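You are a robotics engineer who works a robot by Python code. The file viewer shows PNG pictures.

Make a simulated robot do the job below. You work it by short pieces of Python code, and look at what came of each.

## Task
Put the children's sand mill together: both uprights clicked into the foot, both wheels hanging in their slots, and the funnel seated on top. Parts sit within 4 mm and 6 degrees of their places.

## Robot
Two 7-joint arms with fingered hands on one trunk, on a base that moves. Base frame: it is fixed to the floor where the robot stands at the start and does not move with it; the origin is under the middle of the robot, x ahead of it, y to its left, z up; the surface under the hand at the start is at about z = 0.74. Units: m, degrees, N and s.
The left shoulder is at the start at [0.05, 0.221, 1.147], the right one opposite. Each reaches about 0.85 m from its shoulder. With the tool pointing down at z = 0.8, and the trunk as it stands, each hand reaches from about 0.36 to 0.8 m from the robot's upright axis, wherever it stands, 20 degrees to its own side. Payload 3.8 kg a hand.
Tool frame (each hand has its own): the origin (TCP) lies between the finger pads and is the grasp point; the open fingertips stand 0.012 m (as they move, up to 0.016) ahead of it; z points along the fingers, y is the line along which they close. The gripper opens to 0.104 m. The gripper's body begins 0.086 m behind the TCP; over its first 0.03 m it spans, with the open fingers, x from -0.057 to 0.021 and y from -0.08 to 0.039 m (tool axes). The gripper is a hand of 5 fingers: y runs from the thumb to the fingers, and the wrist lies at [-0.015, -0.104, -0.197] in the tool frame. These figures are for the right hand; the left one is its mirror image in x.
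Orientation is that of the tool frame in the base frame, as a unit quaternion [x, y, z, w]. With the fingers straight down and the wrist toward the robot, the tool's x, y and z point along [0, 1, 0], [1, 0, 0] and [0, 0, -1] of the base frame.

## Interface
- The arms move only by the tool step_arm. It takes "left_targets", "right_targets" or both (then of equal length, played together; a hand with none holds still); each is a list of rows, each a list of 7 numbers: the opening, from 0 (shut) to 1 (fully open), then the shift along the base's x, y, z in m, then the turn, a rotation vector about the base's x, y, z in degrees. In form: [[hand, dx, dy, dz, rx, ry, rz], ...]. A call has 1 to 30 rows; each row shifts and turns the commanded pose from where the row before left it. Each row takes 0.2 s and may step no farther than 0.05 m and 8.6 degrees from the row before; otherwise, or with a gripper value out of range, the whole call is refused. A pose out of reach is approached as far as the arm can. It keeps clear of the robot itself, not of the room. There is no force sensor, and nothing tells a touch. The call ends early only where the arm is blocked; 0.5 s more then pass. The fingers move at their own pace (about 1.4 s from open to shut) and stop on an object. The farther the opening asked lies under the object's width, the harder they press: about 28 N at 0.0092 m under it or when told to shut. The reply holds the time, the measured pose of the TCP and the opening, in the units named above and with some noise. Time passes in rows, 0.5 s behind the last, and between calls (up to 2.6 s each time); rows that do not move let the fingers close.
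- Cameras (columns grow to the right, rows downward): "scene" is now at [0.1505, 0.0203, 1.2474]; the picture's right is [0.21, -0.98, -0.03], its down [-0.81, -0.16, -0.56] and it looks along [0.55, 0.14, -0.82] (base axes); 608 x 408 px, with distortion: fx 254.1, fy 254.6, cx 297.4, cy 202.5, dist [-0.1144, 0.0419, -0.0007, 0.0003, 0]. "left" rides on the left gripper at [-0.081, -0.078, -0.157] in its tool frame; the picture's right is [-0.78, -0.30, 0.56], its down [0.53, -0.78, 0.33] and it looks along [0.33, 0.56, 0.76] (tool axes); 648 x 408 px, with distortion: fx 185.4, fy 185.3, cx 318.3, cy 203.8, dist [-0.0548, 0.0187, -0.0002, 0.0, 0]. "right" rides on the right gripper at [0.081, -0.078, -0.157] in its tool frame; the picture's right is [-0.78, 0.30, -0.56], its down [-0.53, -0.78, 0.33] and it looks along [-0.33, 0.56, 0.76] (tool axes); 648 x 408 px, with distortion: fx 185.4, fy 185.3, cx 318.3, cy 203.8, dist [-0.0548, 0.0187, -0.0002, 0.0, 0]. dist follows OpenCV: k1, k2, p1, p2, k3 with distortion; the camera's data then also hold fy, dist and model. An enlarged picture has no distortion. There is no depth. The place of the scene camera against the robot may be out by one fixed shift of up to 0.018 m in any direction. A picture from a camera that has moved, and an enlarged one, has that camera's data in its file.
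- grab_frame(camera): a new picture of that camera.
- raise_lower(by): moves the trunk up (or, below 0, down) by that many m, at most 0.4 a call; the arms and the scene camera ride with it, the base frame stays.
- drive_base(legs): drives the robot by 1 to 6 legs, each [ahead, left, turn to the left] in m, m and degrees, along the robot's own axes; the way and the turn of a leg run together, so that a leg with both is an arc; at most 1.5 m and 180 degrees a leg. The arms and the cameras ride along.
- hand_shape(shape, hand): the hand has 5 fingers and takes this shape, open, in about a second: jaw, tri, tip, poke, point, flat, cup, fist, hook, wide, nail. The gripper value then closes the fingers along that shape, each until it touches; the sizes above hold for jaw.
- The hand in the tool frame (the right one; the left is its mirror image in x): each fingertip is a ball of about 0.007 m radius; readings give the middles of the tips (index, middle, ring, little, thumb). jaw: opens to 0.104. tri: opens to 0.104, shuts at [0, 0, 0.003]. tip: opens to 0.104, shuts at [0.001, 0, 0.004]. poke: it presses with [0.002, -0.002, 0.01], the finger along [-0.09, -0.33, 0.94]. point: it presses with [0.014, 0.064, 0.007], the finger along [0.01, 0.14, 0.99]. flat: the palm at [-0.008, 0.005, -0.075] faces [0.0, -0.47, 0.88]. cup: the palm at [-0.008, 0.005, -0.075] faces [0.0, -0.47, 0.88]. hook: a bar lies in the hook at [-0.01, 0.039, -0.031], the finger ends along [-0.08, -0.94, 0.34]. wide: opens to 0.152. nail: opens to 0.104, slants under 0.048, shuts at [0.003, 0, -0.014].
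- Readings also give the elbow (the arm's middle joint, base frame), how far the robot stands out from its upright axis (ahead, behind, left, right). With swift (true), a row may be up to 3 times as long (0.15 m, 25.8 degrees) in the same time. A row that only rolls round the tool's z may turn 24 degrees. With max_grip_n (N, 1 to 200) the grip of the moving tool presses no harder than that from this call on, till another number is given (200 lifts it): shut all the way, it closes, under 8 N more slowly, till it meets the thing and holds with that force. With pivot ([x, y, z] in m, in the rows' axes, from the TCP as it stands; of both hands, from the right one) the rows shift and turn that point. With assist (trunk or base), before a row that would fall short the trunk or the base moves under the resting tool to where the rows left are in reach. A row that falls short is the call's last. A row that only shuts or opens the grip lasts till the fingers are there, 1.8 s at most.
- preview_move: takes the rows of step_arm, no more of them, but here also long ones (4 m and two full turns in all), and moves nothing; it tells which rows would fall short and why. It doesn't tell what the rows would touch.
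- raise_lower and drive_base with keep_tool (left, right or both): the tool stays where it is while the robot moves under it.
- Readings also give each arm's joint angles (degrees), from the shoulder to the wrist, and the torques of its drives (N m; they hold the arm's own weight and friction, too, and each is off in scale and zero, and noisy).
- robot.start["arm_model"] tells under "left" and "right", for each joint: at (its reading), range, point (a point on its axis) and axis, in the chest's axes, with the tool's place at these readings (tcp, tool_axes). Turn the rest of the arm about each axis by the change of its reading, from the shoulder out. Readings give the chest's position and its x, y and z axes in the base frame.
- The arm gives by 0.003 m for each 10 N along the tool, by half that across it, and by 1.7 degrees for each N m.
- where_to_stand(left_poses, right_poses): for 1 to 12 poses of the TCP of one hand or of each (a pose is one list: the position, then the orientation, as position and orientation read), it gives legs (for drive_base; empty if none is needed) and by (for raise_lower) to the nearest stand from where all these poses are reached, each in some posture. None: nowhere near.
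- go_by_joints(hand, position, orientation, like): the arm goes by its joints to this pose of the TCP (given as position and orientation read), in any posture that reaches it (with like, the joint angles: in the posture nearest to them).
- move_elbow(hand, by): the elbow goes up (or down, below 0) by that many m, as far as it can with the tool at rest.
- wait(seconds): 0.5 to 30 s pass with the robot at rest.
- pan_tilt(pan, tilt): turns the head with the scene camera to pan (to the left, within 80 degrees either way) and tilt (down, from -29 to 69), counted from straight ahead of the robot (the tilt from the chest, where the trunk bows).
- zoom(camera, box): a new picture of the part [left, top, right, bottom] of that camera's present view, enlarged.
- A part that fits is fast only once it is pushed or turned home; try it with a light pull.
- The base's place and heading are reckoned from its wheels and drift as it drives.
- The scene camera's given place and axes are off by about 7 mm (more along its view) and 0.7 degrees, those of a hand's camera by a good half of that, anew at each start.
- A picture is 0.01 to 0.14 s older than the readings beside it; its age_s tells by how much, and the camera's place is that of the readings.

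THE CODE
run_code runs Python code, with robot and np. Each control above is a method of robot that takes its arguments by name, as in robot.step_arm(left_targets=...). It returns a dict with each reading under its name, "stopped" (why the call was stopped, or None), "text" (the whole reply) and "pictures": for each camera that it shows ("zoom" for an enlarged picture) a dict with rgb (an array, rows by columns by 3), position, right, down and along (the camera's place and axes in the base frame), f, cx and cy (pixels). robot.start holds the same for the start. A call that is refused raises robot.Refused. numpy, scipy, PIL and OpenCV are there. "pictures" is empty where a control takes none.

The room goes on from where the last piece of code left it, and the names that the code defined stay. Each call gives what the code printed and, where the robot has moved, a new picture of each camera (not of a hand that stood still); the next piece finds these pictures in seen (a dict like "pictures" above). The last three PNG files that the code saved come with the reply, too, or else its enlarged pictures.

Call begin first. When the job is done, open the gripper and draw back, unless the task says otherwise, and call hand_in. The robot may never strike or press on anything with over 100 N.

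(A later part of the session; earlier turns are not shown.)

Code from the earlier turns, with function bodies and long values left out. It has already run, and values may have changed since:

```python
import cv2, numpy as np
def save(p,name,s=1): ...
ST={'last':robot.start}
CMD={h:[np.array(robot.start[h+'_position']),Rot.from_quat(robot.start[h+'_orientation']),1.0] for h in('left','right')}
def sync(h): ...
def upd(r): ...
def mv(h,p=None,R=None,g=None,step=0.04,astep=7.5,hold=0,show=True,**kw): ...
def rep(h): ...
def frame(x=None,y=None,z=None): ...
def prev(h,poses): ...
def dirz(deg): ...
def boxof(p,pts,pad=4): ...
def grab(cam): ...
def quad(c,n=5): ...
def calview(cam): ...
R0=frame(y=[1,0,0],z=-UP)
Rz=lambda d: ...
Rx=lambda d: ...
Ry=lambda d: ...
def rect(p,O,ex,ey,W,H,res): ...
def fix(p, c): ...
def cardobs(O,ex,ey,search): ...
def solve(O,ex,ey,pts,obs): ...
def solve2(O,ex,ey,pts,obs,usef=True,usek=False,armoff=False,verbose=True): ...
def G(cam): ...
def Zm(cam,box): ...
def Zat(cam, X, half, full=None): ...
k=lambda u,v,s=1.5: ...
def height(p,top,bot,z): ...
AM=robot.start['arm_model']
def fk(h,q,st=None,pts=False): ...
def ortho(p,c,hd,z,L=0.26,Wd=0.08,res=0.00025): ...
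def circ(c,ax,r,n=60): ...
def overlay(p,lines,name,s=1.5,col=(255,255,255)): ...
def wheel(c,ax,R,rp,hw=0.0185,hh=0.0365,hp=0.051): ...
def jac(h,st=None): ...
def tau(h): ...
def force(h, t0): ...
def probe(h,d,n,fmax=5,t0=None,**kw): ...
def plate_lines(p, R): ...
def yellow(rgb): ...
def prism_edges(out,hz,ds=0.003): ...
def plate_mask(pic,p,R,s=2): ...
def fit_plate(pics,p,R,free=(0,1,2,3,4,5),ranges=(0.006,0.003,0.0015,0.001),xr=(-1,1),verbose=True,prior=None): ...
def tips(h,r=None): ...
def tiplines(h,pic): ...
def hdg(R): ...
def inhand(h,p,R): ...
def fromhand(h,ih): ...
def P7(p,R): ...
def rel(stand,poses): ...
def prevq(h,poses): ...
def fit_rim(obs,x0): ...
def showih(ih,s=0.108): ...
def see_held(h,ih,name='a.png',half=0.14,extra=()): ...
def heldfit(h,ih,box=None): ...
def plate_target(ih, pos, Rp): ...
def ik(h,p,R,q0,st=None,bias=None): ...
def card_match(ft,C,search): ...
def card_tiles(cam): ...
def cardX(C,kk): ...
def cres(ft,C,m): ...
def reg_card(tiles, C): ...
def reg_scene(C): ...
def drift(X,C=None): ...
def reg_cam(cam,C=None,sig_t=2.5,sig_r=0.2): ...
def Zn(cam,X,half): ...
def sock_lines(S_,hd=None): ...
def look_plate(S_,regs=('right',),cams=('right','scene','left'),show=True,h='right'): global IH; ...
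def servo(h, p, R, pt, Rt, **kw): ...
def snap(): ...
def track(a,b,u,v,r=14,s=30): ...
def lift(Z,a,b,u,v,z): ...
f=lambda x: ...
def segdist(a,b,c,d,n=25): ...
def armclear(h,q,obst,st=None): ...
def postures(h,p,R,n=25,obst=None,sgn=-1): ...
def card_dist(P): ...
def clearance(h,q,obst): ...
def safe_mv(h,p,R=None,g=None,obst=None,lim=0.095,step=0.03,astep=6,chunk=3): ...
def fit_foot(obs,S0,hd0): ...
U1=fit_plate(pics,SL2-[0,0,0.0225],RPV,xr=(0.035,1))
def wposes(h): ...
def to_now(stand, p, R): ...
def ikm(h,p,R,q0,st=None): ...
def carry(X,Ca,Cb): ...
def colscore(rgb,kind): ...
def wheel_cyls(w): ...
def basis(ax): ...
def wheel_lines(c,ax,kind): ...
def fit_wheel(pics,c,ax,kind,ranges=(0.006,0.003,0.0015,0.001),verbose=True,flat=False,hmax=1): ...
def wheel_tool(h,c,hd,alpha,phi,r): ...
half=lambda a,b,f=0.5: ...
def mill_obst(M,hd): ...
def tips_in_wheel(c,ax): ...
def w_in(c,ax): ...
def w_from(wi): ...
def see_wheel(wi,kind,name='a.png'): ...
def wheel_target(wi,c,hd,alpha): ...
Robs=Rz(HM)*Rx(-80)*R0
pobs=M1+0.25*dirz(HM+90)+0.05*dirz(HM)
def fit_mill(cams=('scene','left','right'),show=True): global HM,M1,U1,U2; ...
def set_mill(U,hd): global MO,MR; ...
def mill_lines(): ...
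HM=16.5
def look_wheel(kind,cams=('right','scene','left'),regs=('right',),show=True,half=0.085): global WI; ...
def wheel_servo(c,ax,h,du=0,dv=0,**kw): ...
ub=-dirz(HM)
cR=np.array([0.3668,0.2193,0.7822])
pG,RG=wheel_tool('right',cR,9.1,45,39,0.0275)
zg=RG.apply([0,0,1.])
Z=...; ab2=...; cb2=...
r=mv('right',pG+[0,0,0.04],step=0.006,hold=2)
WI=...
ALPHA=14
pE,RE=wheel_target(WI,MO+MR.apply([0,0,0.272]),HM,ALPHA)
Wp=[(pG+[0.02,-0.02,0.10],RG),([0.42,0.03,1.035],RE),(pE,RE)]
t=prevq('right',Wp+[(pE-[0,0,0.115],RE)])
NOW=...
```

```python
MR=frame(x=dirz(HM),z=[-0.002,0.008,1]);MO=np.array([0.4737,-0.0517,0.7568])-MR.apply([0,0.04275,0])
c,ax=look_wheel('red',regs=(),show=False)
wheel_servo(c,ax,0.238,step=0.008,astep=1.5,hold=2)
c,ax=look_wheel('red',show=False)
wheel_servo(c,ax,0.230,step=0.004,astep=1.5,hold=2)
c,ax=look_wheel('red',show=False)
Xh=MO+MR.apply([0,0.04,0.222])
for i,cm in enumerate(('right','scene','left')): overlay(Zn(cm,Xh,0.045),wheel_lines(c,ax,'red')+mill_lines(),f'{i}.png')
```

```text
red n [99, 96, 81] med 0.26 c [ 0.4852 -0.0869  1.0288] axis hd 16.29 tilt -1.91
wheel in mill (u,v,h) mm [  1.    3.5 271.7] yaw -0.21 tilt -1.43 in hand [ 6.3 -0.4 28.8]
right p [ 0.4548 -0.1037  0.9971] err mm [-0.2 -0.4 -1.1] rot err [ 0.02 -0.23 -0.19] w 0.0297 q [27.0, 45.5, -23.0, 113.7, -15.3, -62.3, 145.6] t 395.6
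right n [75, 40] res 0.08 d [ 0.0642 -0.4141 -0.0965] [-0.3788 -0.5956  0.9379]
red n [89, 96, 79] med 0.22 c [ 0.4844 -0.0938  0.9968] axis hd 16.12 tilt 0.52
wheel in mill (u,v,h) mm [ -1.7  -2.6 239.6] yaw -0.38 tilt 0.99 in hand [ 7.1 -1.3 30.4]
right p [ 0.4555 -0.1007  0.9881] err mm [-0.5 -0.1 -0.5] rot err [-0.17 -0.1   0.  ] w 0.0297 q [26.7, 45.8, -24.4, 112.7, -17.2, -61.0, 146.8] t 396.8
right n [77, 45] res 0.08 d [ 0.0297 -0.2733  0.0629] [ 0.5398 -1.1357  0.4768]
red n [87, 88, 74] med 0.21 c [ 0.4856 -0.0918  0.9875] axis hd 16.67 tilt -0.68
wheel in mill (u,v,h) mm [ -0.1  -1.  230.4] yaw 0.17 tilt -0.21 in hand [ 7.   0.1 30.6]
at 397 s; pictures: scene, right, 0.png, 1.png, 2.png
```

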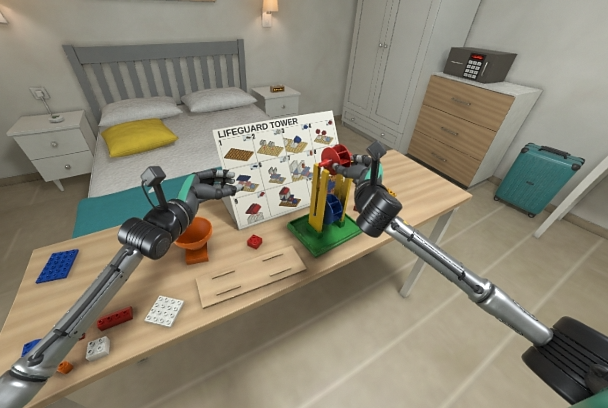

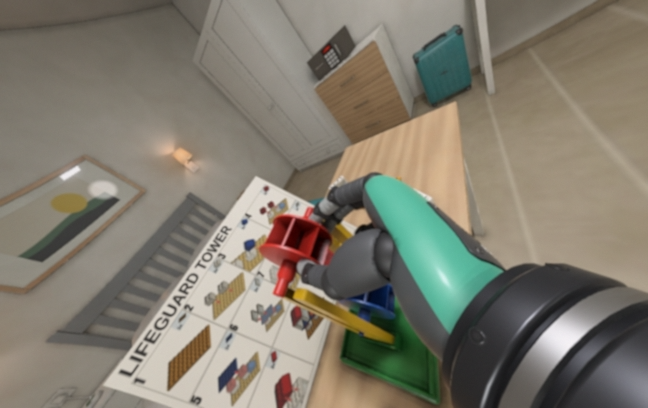

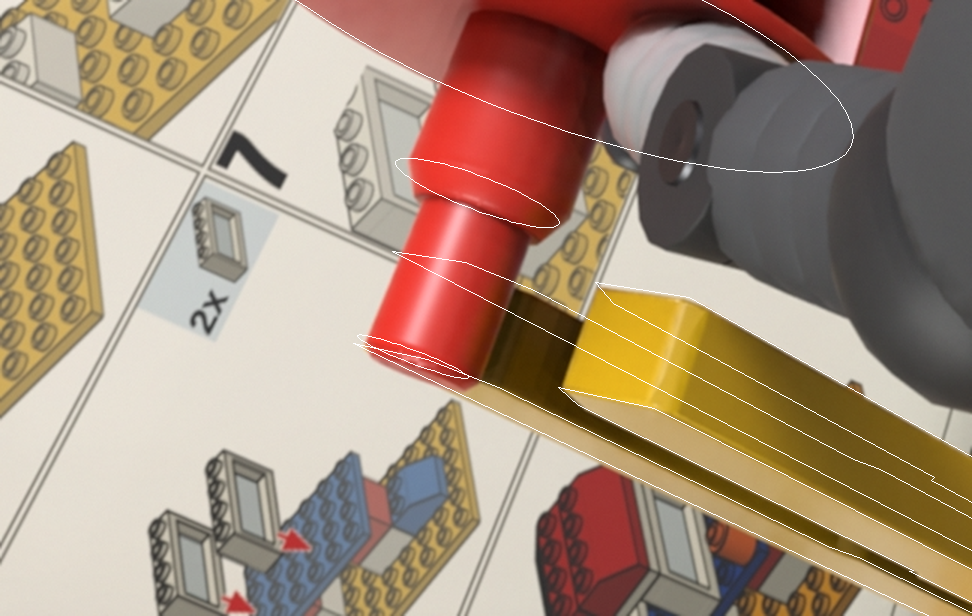

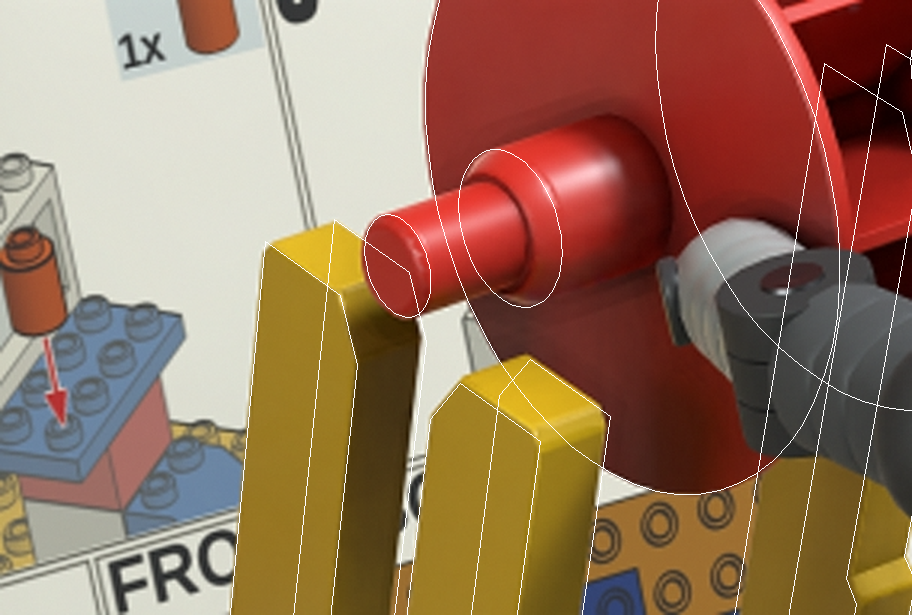

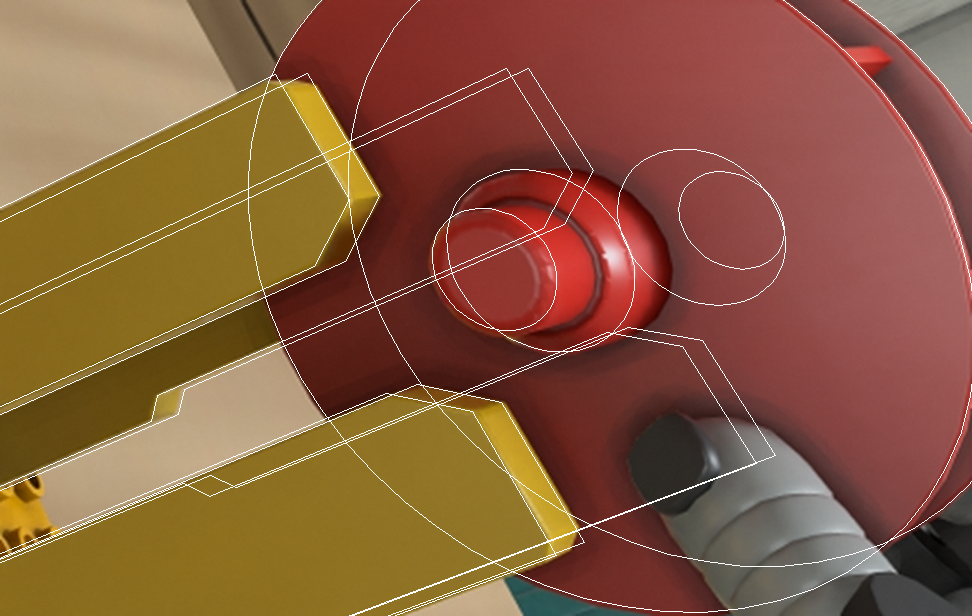

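```python
dn=-MR.apply([0,0,1.])
mv('right',CMD['right'][0]+MR.apply([-0.0003,0.0008,-0.002]),show=False)
t0=probe('right',dn*0.004,6,2)
c,ax=look_wheel('red')
```

```text
cmd [ 0.4555 -0.0999  0.9826] err [-0.4 -0.8 -0.9] rot [-0.2 -0.1  0. ] F [0. 0. 0.] w 0.0297
cmd [ 0.4555 -0.1     0.9786] err [-0.2 -0.9 -1. ] rot [ 0.1 -0.1 -0.1] F [ 2.2  1.2 -0.4] w 0.0297
cmd [ 0.4556 -0.1     0.9746] err [-0.3 -0.7 -1.4] rot [-0.1  0.1 -0.1] F [ 1.5  0.3 -0.4] w 0.0297
cmd [ 0.4556 -0.1     0.9706] err [0.2 0.4 1.5] rot [-0.1 -0.1 -0.1] F [ 2.4  1.  -0.5] w 0.0297
cmd [ 0.4556 -0.1001  0.9666] err [ 0.8  0.6 -1.5] rot [-0.  -0.1 -0. ] F [ 2.   1.2 -0.7] w 0.0297
cmd [ 0.4556 -0.1001  0.9626] err [ 0.9  1.2 -0.5] rot [-0.1 -0.1 -0.1] F [ 1.5  1.3 -0.7] w 0.0297
right n [76, 48] res 0.08 d [-0.0185 -0.3736 -0.0601] [-0.4609 -1.7422 -0.5978]
red n [61, 75, 74] med 0.23 c [ 0.4847 -0.0895  0.9622] axis hd 17.03 tilt 0.57
wheel in mill (u,v,h) mm [ -0.2   1.7 205.1] yaw 0.53 tilt 1.04 in hand [ 7.3 -1.  28.8]
at 401 s; pictures: scene, right, 0.png, 1.png, 2.png
```

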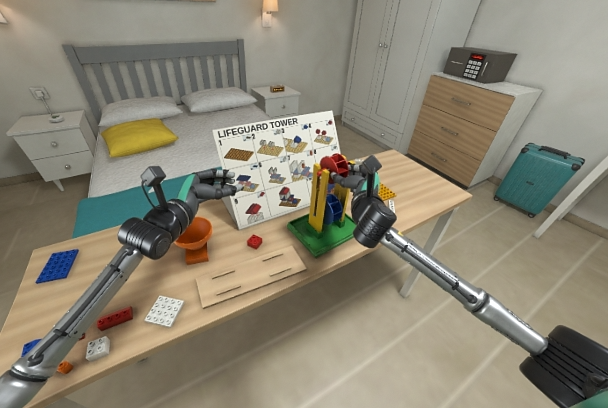

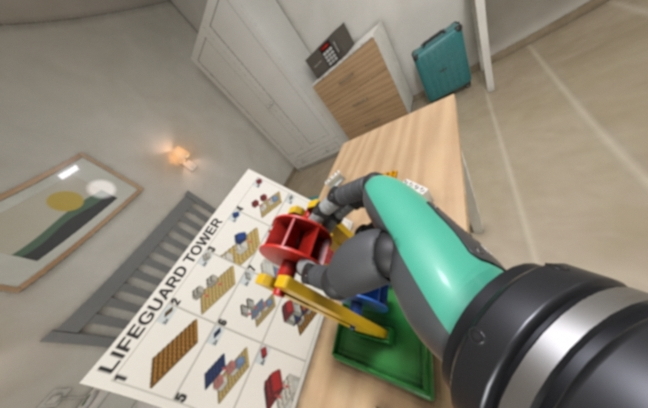

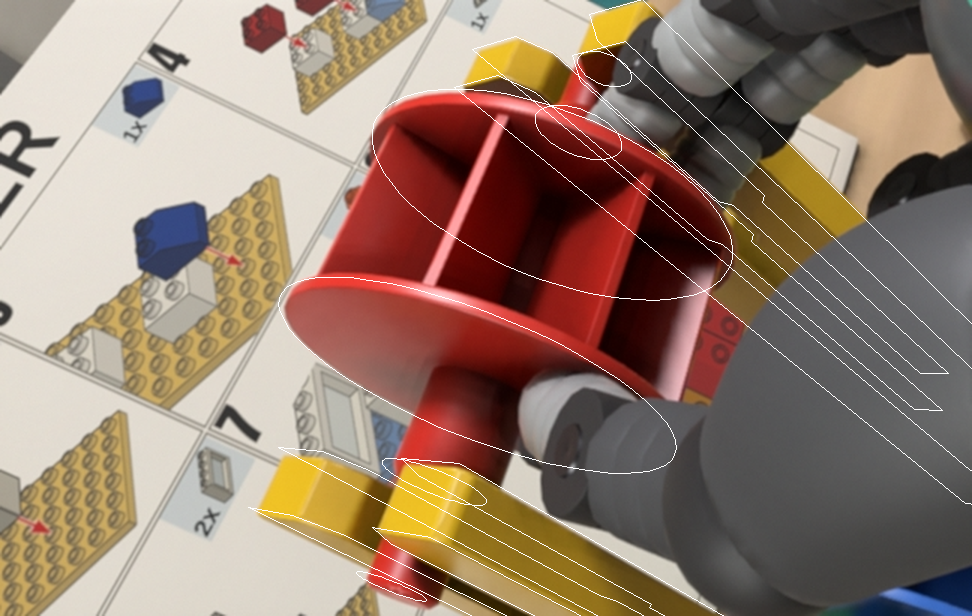

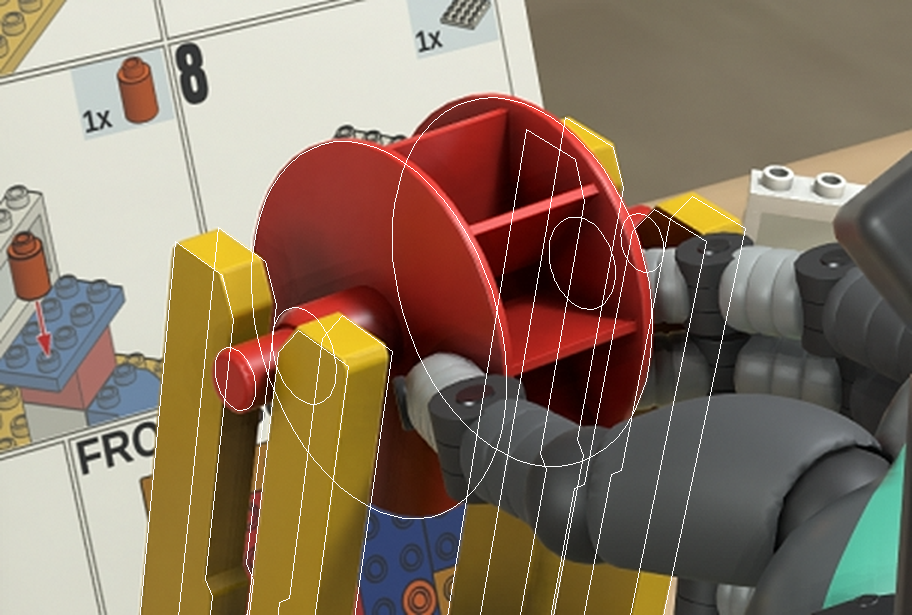

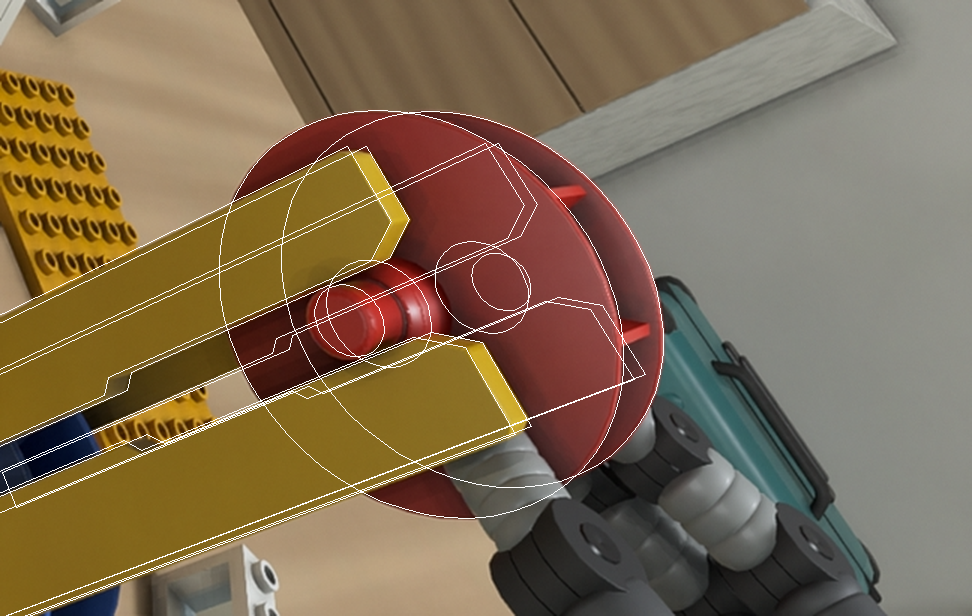

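```python
mv('right',CMD['right'][0]+MR.apply([0,-0.0012,-0.002]),show=False)
probe('right',dn*0.006,6,2.2,t0=t0)
c,ax=look_wheel('red',show=False)
h=MR.inv().apply(c-MO)[2]
n=int(round((h-0.1570)/0.002));print(n)
probe('right',dn*0.002,min(n,7),2.0,t0=tau('right'))
c,ax=look_wheel('red')
```

```text
cmd [ 0.4559 -0.1013  0.9546] err [-1.   2.9 -0.8] rot [-0.1 -0.1 -0.1] F [ 1.   1.2 -0.6] w 0.0297
cmd [ 0.4559 -0.1013  0.9486] err [-0.8  0.7 -0.2] rot [-0.2 -0.1  0. ] F [ 2.   1.1 -0.6] w 0.0297
cmd [ 0.456  -0.1014  0.9426] err [ 0.1  0.2 -0.5] rot [-0.2  0.1 -0. ] F [ 0.5  0.9 -0.4] w 0.0297
cmd [ 0.456  -0.1014  0.9366] err [-1.2  0.9 -1.3] rot [-0.1  0.1 -0.1] F [-0.2  1.2 -0.4] w 0.0297
cmd [ 0.456  -0.1015  0.9306] err [-0.6  1.9 -1.2] rot [-0.  -0.1 -0. ] F [-0.7  1.   0.2] w 0.0297
cmd [ 0.456  -0.1015  0.9246] err [-1.   0.8 -0.6] rot [-0.1 -0.1 -0.1] F [ 1.2  1.6 -0.8] w 0.0297
right n [72, 45] res 0.08 d [ 0.0045 -0.3905  0.0448] [-0.1641 -1.3021 -1.2805]
red n [46, 65, 52] med 0.21 c [ 0.4847 -0.0915  0.9246] axis hd 17.06 tilt -0.68
wheel in mill (u,v,h) mm [ -0.8   0.1 167.5] yaw 0.56 tilt -0.21 in hand [ 8.1 -0.4 30. ]
5
cmd [ 0.456  -0.1016  0.9226] err [ 0.4  1.1 -0.5] rot [-0.1 -0.1 -0.1] F [-0.6  0.1  0.7] w 0.0293
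cmd [ 0.456  -0.1016  0.9206] err [-1.3  0.7 -0.8] rot [ 0.1 -0.1 -0.1] F [-2.8 -0.1  0.8] w 0.029
cmd [ 0.456  -0.1016  0.9186] err [-1.   2.5 -0.1] rot [-0.2  0.1 -0. ] F [-2.8  0.   0.6] w 0.029
cmd [ 0.456  -0.1016  0.9166] err [-0.5  0.8 -0.7] rot [-0.2 -0.1  0. ] F [-1.6  0.2  0.4] w 0.029
cmd [ 0.456  -0.1016  0.9146] err [-0.  -0.1 -0.4] rot [-0.1 -0.1 -0.1] F [-1.   0.2  0.4] w 0.0291
right n [72, 45] res 0.09 d [ 0.085  -0.3095 -0.0137] [-0.2783 -1.8352 -1.4801]
red n [47, 66, 54] med 0.24 c [ 0.4846 -0.0923  0.9158] axis hd 17.42 tilt -0.65
wheel in mill (u,v,h) mm [ -1.1  -0.6 158.7] yaw 0.92 tilt -0.17 in hand [ 8.8 -0.8 28.8]
at 408 s; pictures: scene, right, 0.png, 1.png, 2.png
```

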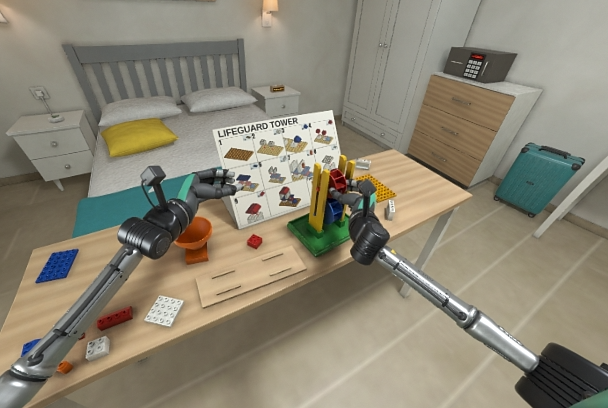

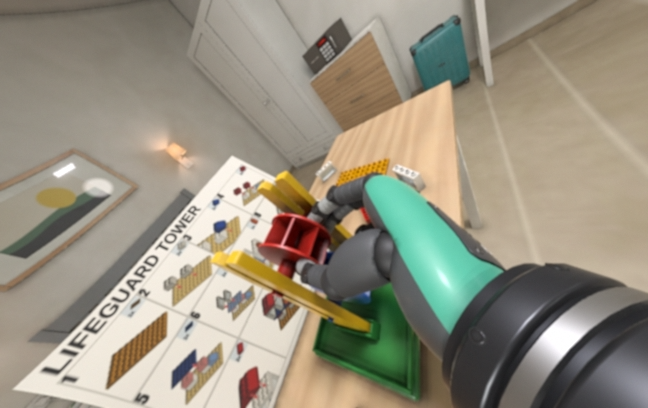

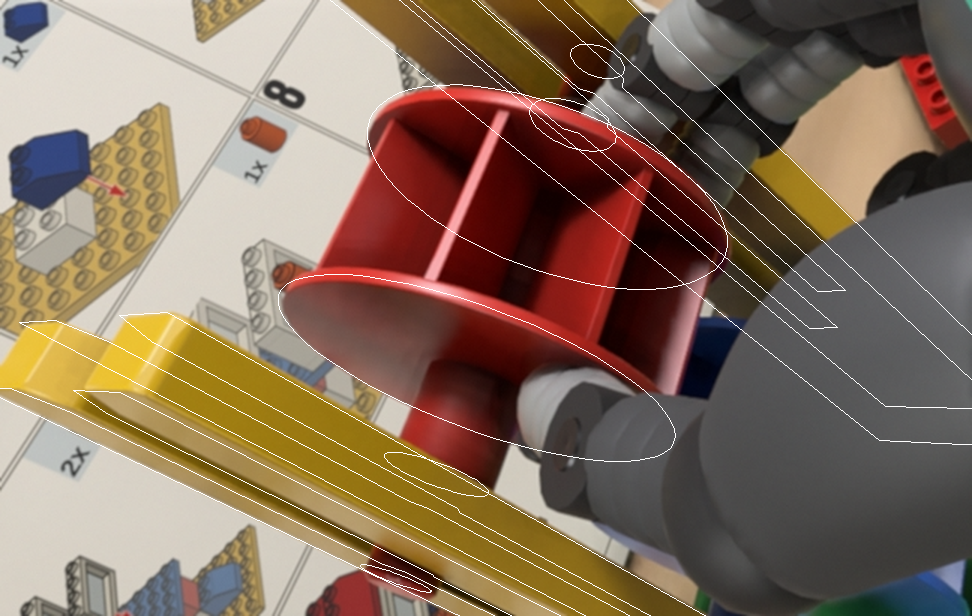

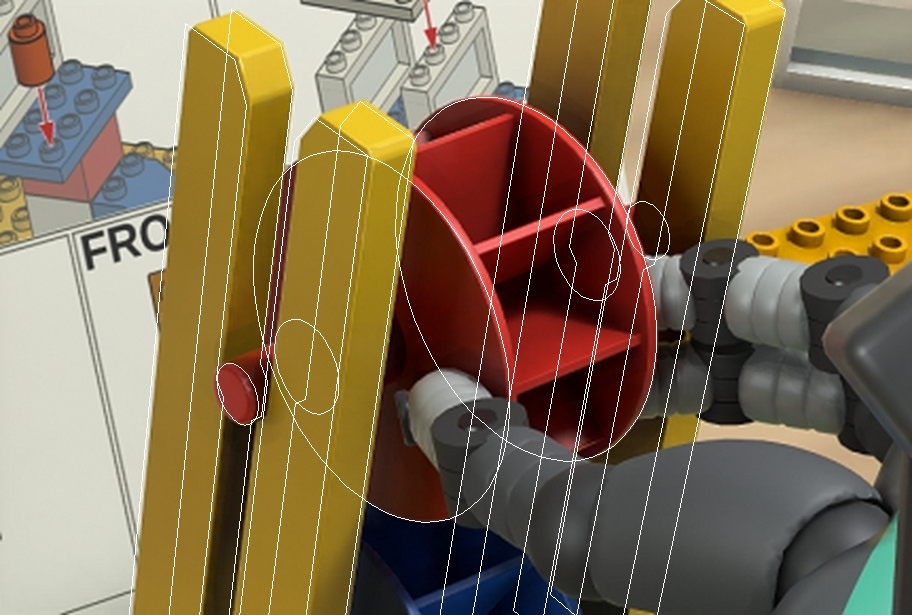

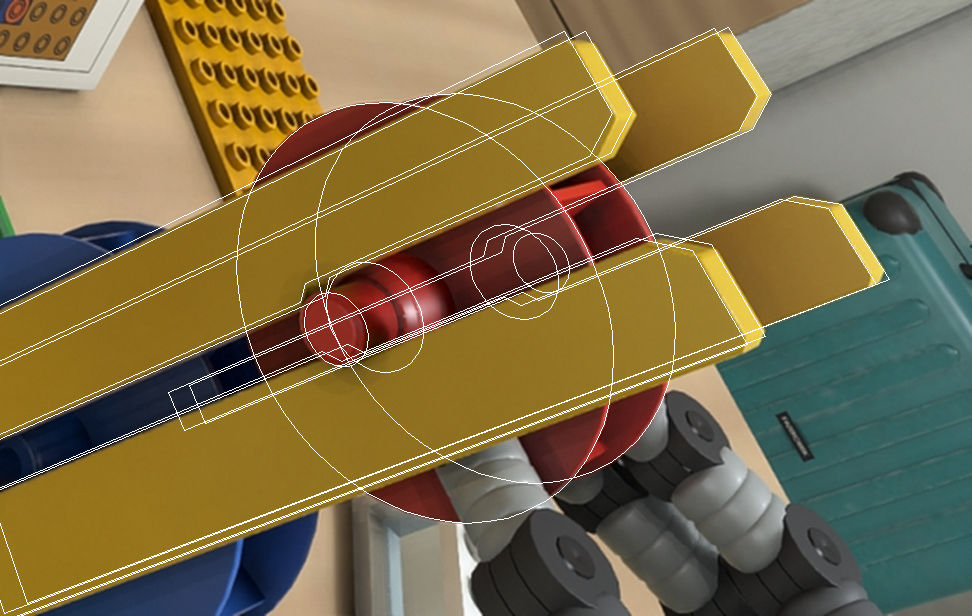

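```python
mv('right',CMD['right'][0]+MR.apply([0.0006,0.0003,-0.001]),show=False)
r=mv('right',g=0.39,hold=3);print([r['right_fingertips'][j] for j in(0,1,4)])
mv('right',CMD['right'][0]+0.012*ub+[0,0,0.002],step=0.003)
mv('right',CMD['right'][0]+0.04*ub+[0,0,0.012],step=0.008,hold=1)
NOW['right']=reg_cam('right')
for kind,hh in(('red',0.158),('blue',0.071)):
    pics=[Zn(cm,MO+MR.apply([0,0,hh]),0.085) for cm in('right','scene','left')]
    c_,a_=fit_wheel(pics,MO+MR.apply([0,0,hh]),MR.apply([0,1,0]),kind);print(MR.inv().apply(c_-MO)*1000)
for i,cm in enumerate(('scene','left')): overlay(Zn(cm,MO+[0,0,0.12],0.17),mill_lines(),f'{i}.png')
```

```text
right p [ 0.4563 -0.1017  0.9138] err mm [-0.2 -0.5  0.2] rot err [-0.1  -0.09 -0.09] w 0.0397 q [20.1, 40.4, -24.4, 105.7, -28.7, -53.3, 153.3] t 410.5
[[0.0095, 0.0278, 0.0044], [-0.0079, 0.0275, 0.0041], [0.0008, -0.0282, 0.0027]]
right p [ 0.4431 -0.1052  0.9152] err mm [-1.9 -0.6 -0.4] rot err [ 0.05 -0.07 -0.11] w 0.0397 q [15.9, 38.5, -19.8, 108.3, -29.0, -52.3, 150.1] t 411.9
right p [ 0.4068 -0.1152  0.9264] err mm [ 0.2  0.7 -1.2] rot err [-0.1  -0.09 -0.09] w 0.0397 q [7.2, 42.9, -14.4, 117.3, -27.4, -54.2, 150.5] t 413.5
right n [76, 45] res 0.09 d [-0.0089 -0.3336  0.0043] [ 0.4459 -1.0178 -0.0369]
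red n [56, 80, 61] med 0.22 c [ 0.4856 -0.092   0.9142] axis hd 17.04 tilt -0.15
[ -0.1461  -0.5791 157.0489]
blue n [20, 56, 63] med 0.19 c [ 0.4852 -0.0925  0.8284] axis hd 16.59 tilt -0.24
[-0.5501 -0.2725 71.2333]
at 414 s; pictures: scene, right, 0.png, 1.png
```

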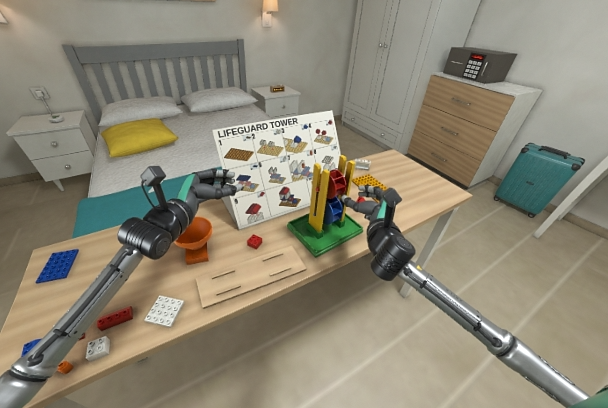

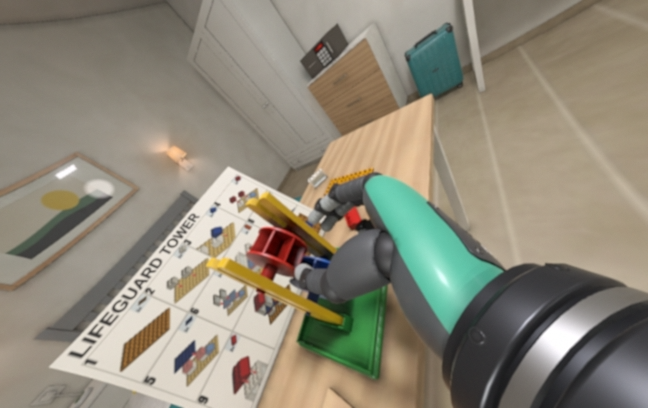

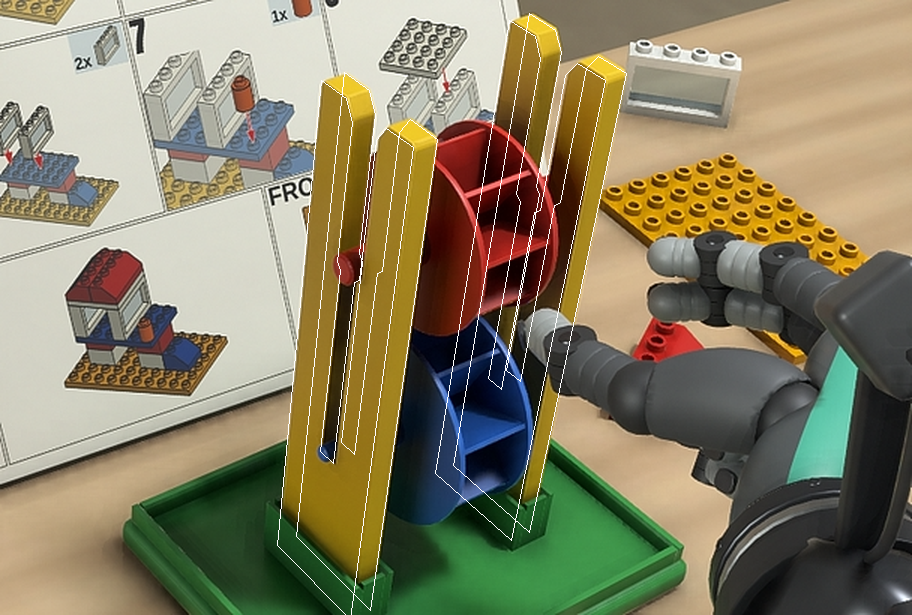

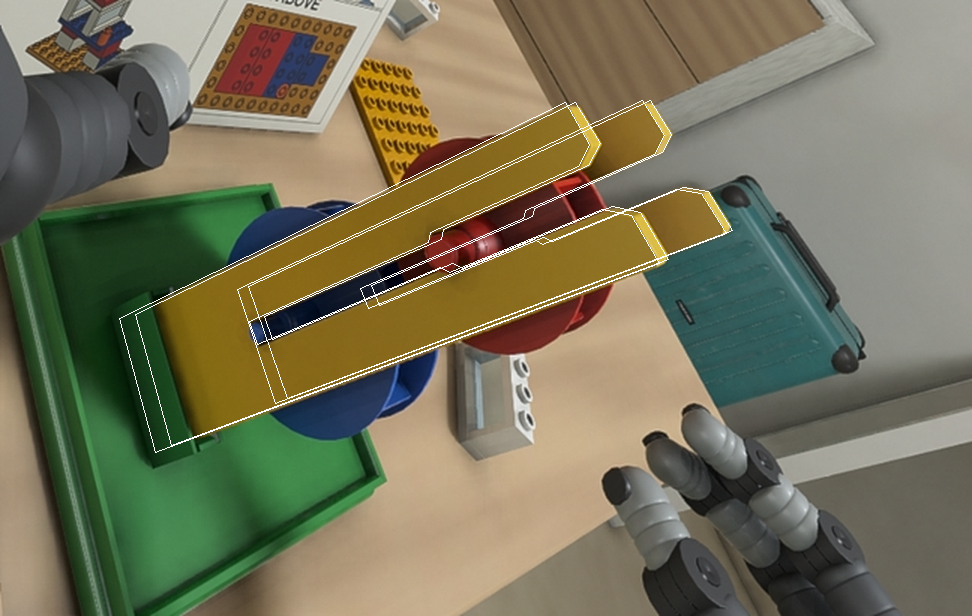

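```python
import inspect
ps=G('scene'); pl=G('left'); pr=G('right')
save(ps,'s.png',2); save(pl,'l.png',2); save(pr,'r.png',2)
print(ST['last']['text'])
```

```text
time_s: 413.5
left_position: [0.4648, 0.1618, 0.9714]
left_orientation: [0.461, 0.614, -0.383, 0.515]
left_gripper_width: 0.03
left_shape: jaw
left_fingertips: [[-0.0059, 0.0218, 0.0033], [0.0106, 0.0231, 0.0042], [0.0265, 0.024, 0.0005], [0.0415, 0.0261, -0.0115], [0.0006, -0.023, 0.0024]]
left_joint angles: [44.3, 21.5, -41.5, 90.2, 30.7, -22.4, 91.9]
left_joint torques: [11.14, -0.8, 4.54, 5.94, -0.15, 0.94, 0.04]
left_elbow: [0.0468, 0.5121, 0.932]
right_position: [0.4068, -0.1152, 0.9264]
right_orientation: [0.779, 0.116, 0.61, -0.085]
right_gripper_width: 0.0397
right_shape: tri
right_fingertips: [[0.0095, 0.0278, 0.0044], [-0.0079, 0.0275, 0.0041], [-0.0247, -0.007, -0.0549], [-0.0361, -0.0089, -0.0617], [0.0008, -0.0282, 0.0027]]
right_joint angles: [7.2, 42.9, -14.4, 117.3, -27.4, -54.2, 150.5]
right_joint torques: [5.81, 9.5, 4.12, 5.6, -0.85, 0.28, -0.08]
right_elbow: [-0.1073, -0.2082, 0.9263]
right joints allow a turn about the tool's z of: [140.0, -160.0]
trunk travel left (down, up): [-0.223, 0.234]
robot x, y, heading: [-0.1824, 0.2005, 0.1]
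stands out: [0.7, 0.366, 0.387, 0.493]
chest position: [-0.1715, 0.2025, 1.1495]
chest axes: [[0.9897, 0.0034, -0.1433], [-0.0034, 1.0, 0.0001], [0.1433, 0.0004, 0.9897]]
head pan, tilt: [-18.0, 30.0]
at 414 s; pictures: s.png, l.png, r.png
```

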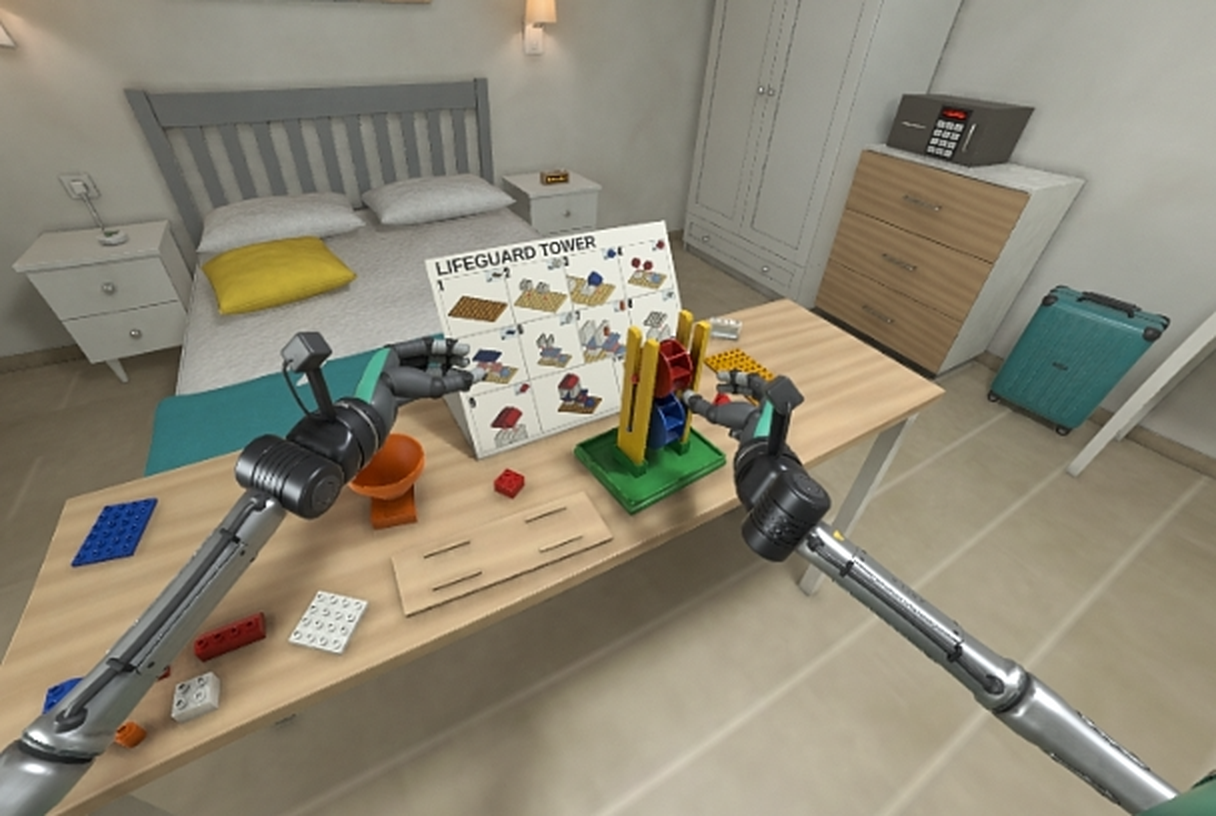

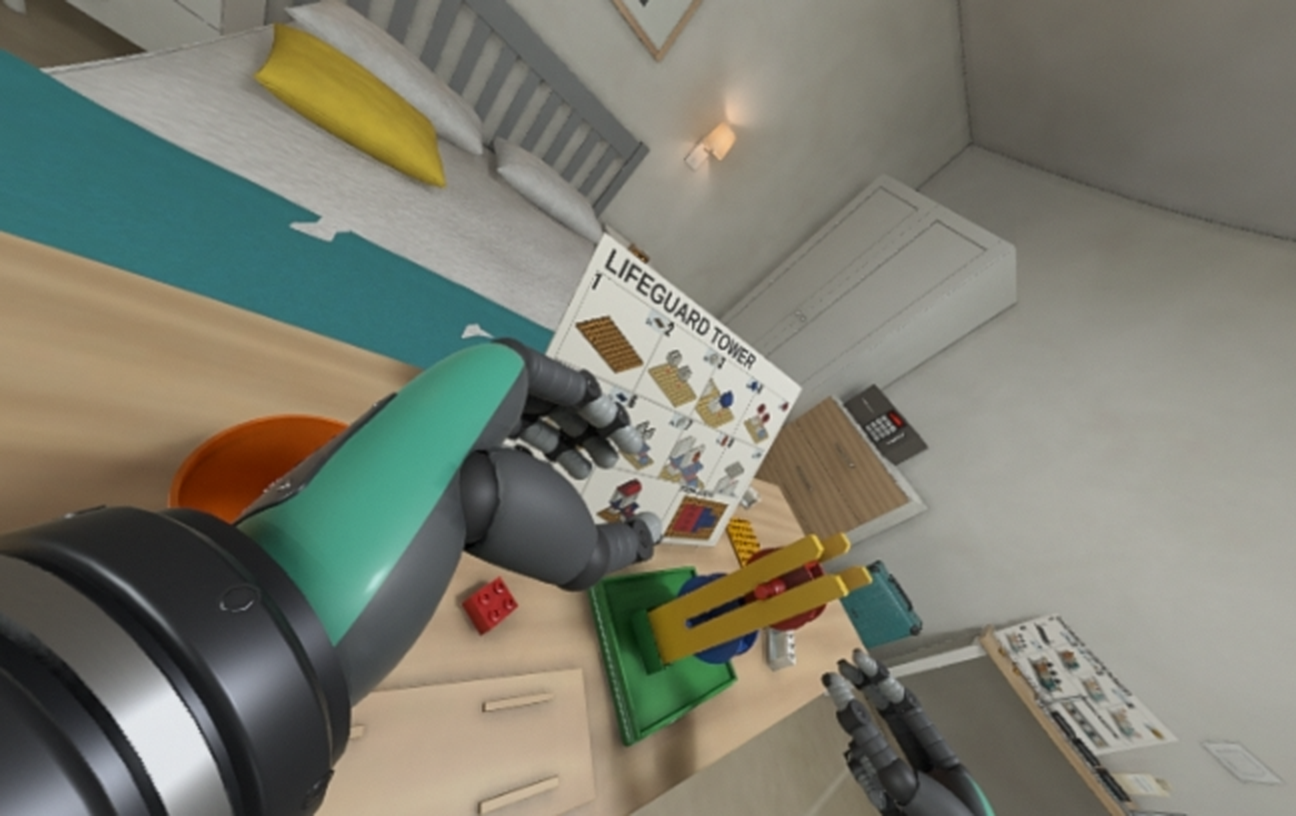

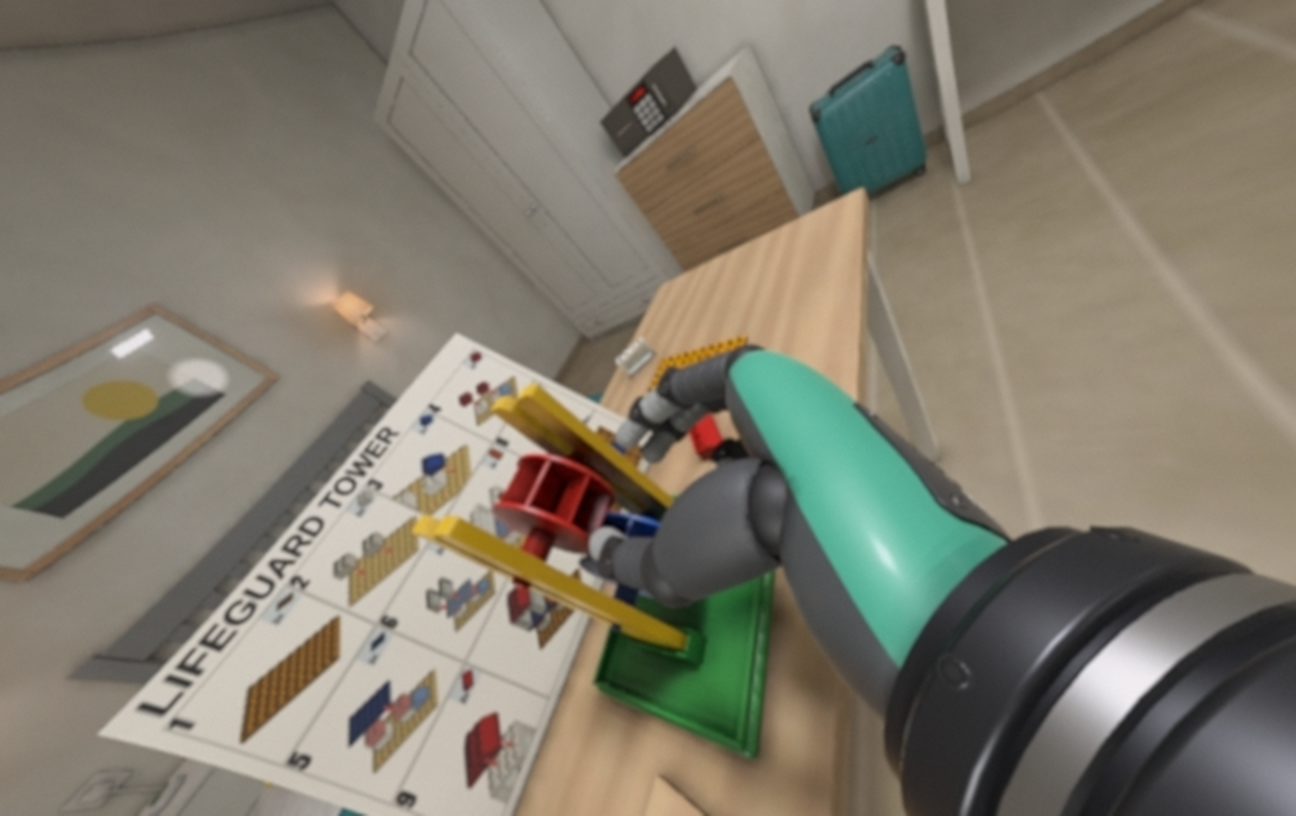

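```python
print(AM['left']['range'], AM['right']['range'])
Fc=np.array([0.506,0.287,0.812]); Tp=MO+MR.apply([0,0,0.220+0.06])
print(Tp)
qL=np.array(ST['last']['left_joint angles'])
for stand in [(-0.1824,0.2006,0),(-0.10,0.1,0),(-0.08,0.05,0),(-0.05,0.0,0),(-0.1,0.0,0),(-0.1,-0.05,0)]:
  for dz in (0,0.1):
    out=[]
    for hd in (0,25):
        P=[(Fc,Rz(hd)*R0),(Fc+[0,0,0.28],Rz(hd)*R0),(Tp+[0,0,0.04],Rz(hd-73.5)*R0),(Tp,Rz(hd-73.5)*R0)]
        P=rel(stand,P); P=[(p+[-0.1824,0.2006,-dz],R) for p,R in P]
        q=qL;o=[]
        for p,R in P:
            q,e,m=ikm('left',p,R,q);o.append((round(e,1),round(m)))
        out.append(o)
    print(stand,dz,out)
```

```text
[[-66.0, 170.0], [-23.0, 147.0], [-147.0, 147.0], [2.0, 144.0], [-164.0, 164.0], [-115.0, 115.0], [-172.0, 172.0]] [[-66.0, 170.0], [-23.0, 147.0], [-147.0, 147.0], [2.0, 144.0], [-164.0, 164.0], [-115.0, 115.0], [-172.0, 172.0]]
[ 0.4853 -0.0904  1.0371]
(-0.1824, 0.2006, 0) 0 [[(0.0, 40), (0.0, 25), (76.3, 0), (73.4, 0)], [(0.0, 33), (0.0, 21), (63.7, 0), (60.8, 0)]]
(-0.1824, 0.2006, 0) 0.1 [[(0.0, 34), (0.0, 35), (71.7, 0), (72.5, 0)], [(0.0, 25), (0.0, 23), (59.1, 0), (59.9, 0)]]
(-0.1, 0.1, 0) 0 [[(0.0, 50), (0.0, 24), (0.0, 5), (0.0, 9)], [(0.0, 33), (0.0, 8), (0.0, 14), (0.0, 16)]]
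(-0.1, 0.1, 0) 0.1 [[(0.0, 58), (0.0, 27), (0.0, 12), (0.0, 12)], [(0.0, 44), (0.0, 10), (0.0, 17), (0.0, 17)]]
(-0.08, 0.05, 0) 0 [[(0.0, 46), (0.0, 23), (0.0, 24), (0.0, 26)], [(0.0, 35), (0.0, 7), (0.0, 28), (0.0, 29)]]
(-0.08, 0.05, 0) 0.1 [[(0.0, 57), (0.0, 32), (0.0, 27), (0.0, 27)], [(0.0, 46), (0.0, 12), (0.0, 30), (0.0, 30)]]
(-0.05, 0.0, 0) 0 [[(0.0, 41), (0.0, 22), (0.0, 38), (0.0, 39)], [(0.0, 40), (0.0, 16), (0.0, 40), (0.0, 41)]]
(-0.05, 0.0, 0) 0.1 [[(0.0, 52), (0.0, 33), (0.0, 40), (0.0, 40)], [(0.0, 48), (0.0, 16), (0.0, 42), (0.0, 42)]]
(-0.1, 0.0, 0) 0 [[(0.0, 53), (0.0, 22), (0.0, 30), (0.0, 31)], [(0.0, 39), (0.0, 7), (0.0, 34), (0.0, 36)]]
(-0.1, 0.0, 0) 0.1 [[(0.0, 65), (0.0, 33), (0.0, 33), (0.0, 33)], [(0.0, 51), (0.0, 18), (0.0, 36), (0.0, 37)]]
(-0.1, -0.05, 0) 0 [[(0.0, 55), (0.0, 24), (0.0, 38), (0.0, 40)], [(0.0, 43), (0.0, 13), (0.0, 43), (0.0, 44)]]
(-0.1, -0.05, 0) 0.1 [[(0.0, 68), (0.0, 36), (0.0, 41), (0.0, 41)], [(0.0, 54), (0.0, 20), (0.0, 45), (0.0, 45)]]
at 414 s; pictures: none, as the robot has not moved
```

```python
print(prevq('right',[(CMD['right'][0]-0.05*dirz(HM)+[0,-0.02,0],CMD['right'][1])]))
safe_mv('right',CMD['right'][0]-0.05*dirz(HM)+[0,-0.02,0])
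safe_mv('left',np.array([0.40,0.40,1.02]),Rz(5)*Rx(-55)*R0)
NOW['left']=reg_cam('left')
Fm=np.array([0.506,0.287,0.78])
zs=Zn('scene',Fm,0.1); zl=Zn('left',Fm,0.1)
save(zs,'zs.png',1.5); save(zl,'zl.png',1.5)
```

```text
every row is in reach
[ 0.359 -0.15   0.928] [ -9.  42.   0. 124. -26. -48. 148.] [-0.17 -0.21  0.93] (np.float64(0.309), np.float64(0.501), np.float64(0.928))
[0.443 0.241 0.987] [ 52.  42. -49.  99.  52. -24.  85.] [0.04 0.61 0.99] (np.float64(0.492), np.float64(0.406), np.float64(0.991))
[0.421 0.32  1.003] [ 58.  57. -51. 102.  80. -28.  63.] [0.01 0.66 1.04] (np.float64(0.577), np.float64(0.471), np.float64(1.043))
[0.4  0.4  1.02] [ 58.  66. -45. 101.  98. -40.  44.] [-0.02  0.69  1.07] (np.float64(0.656), np.float64(0.537), np.float64(1.073))
left n [150, 144] res 0.03 d [-0.1916  0.1994  0.1579] [-0.2048 -1.9527  0.1446]
at 418 s; pictures: scene, right, left, zs.png, zl.png
```

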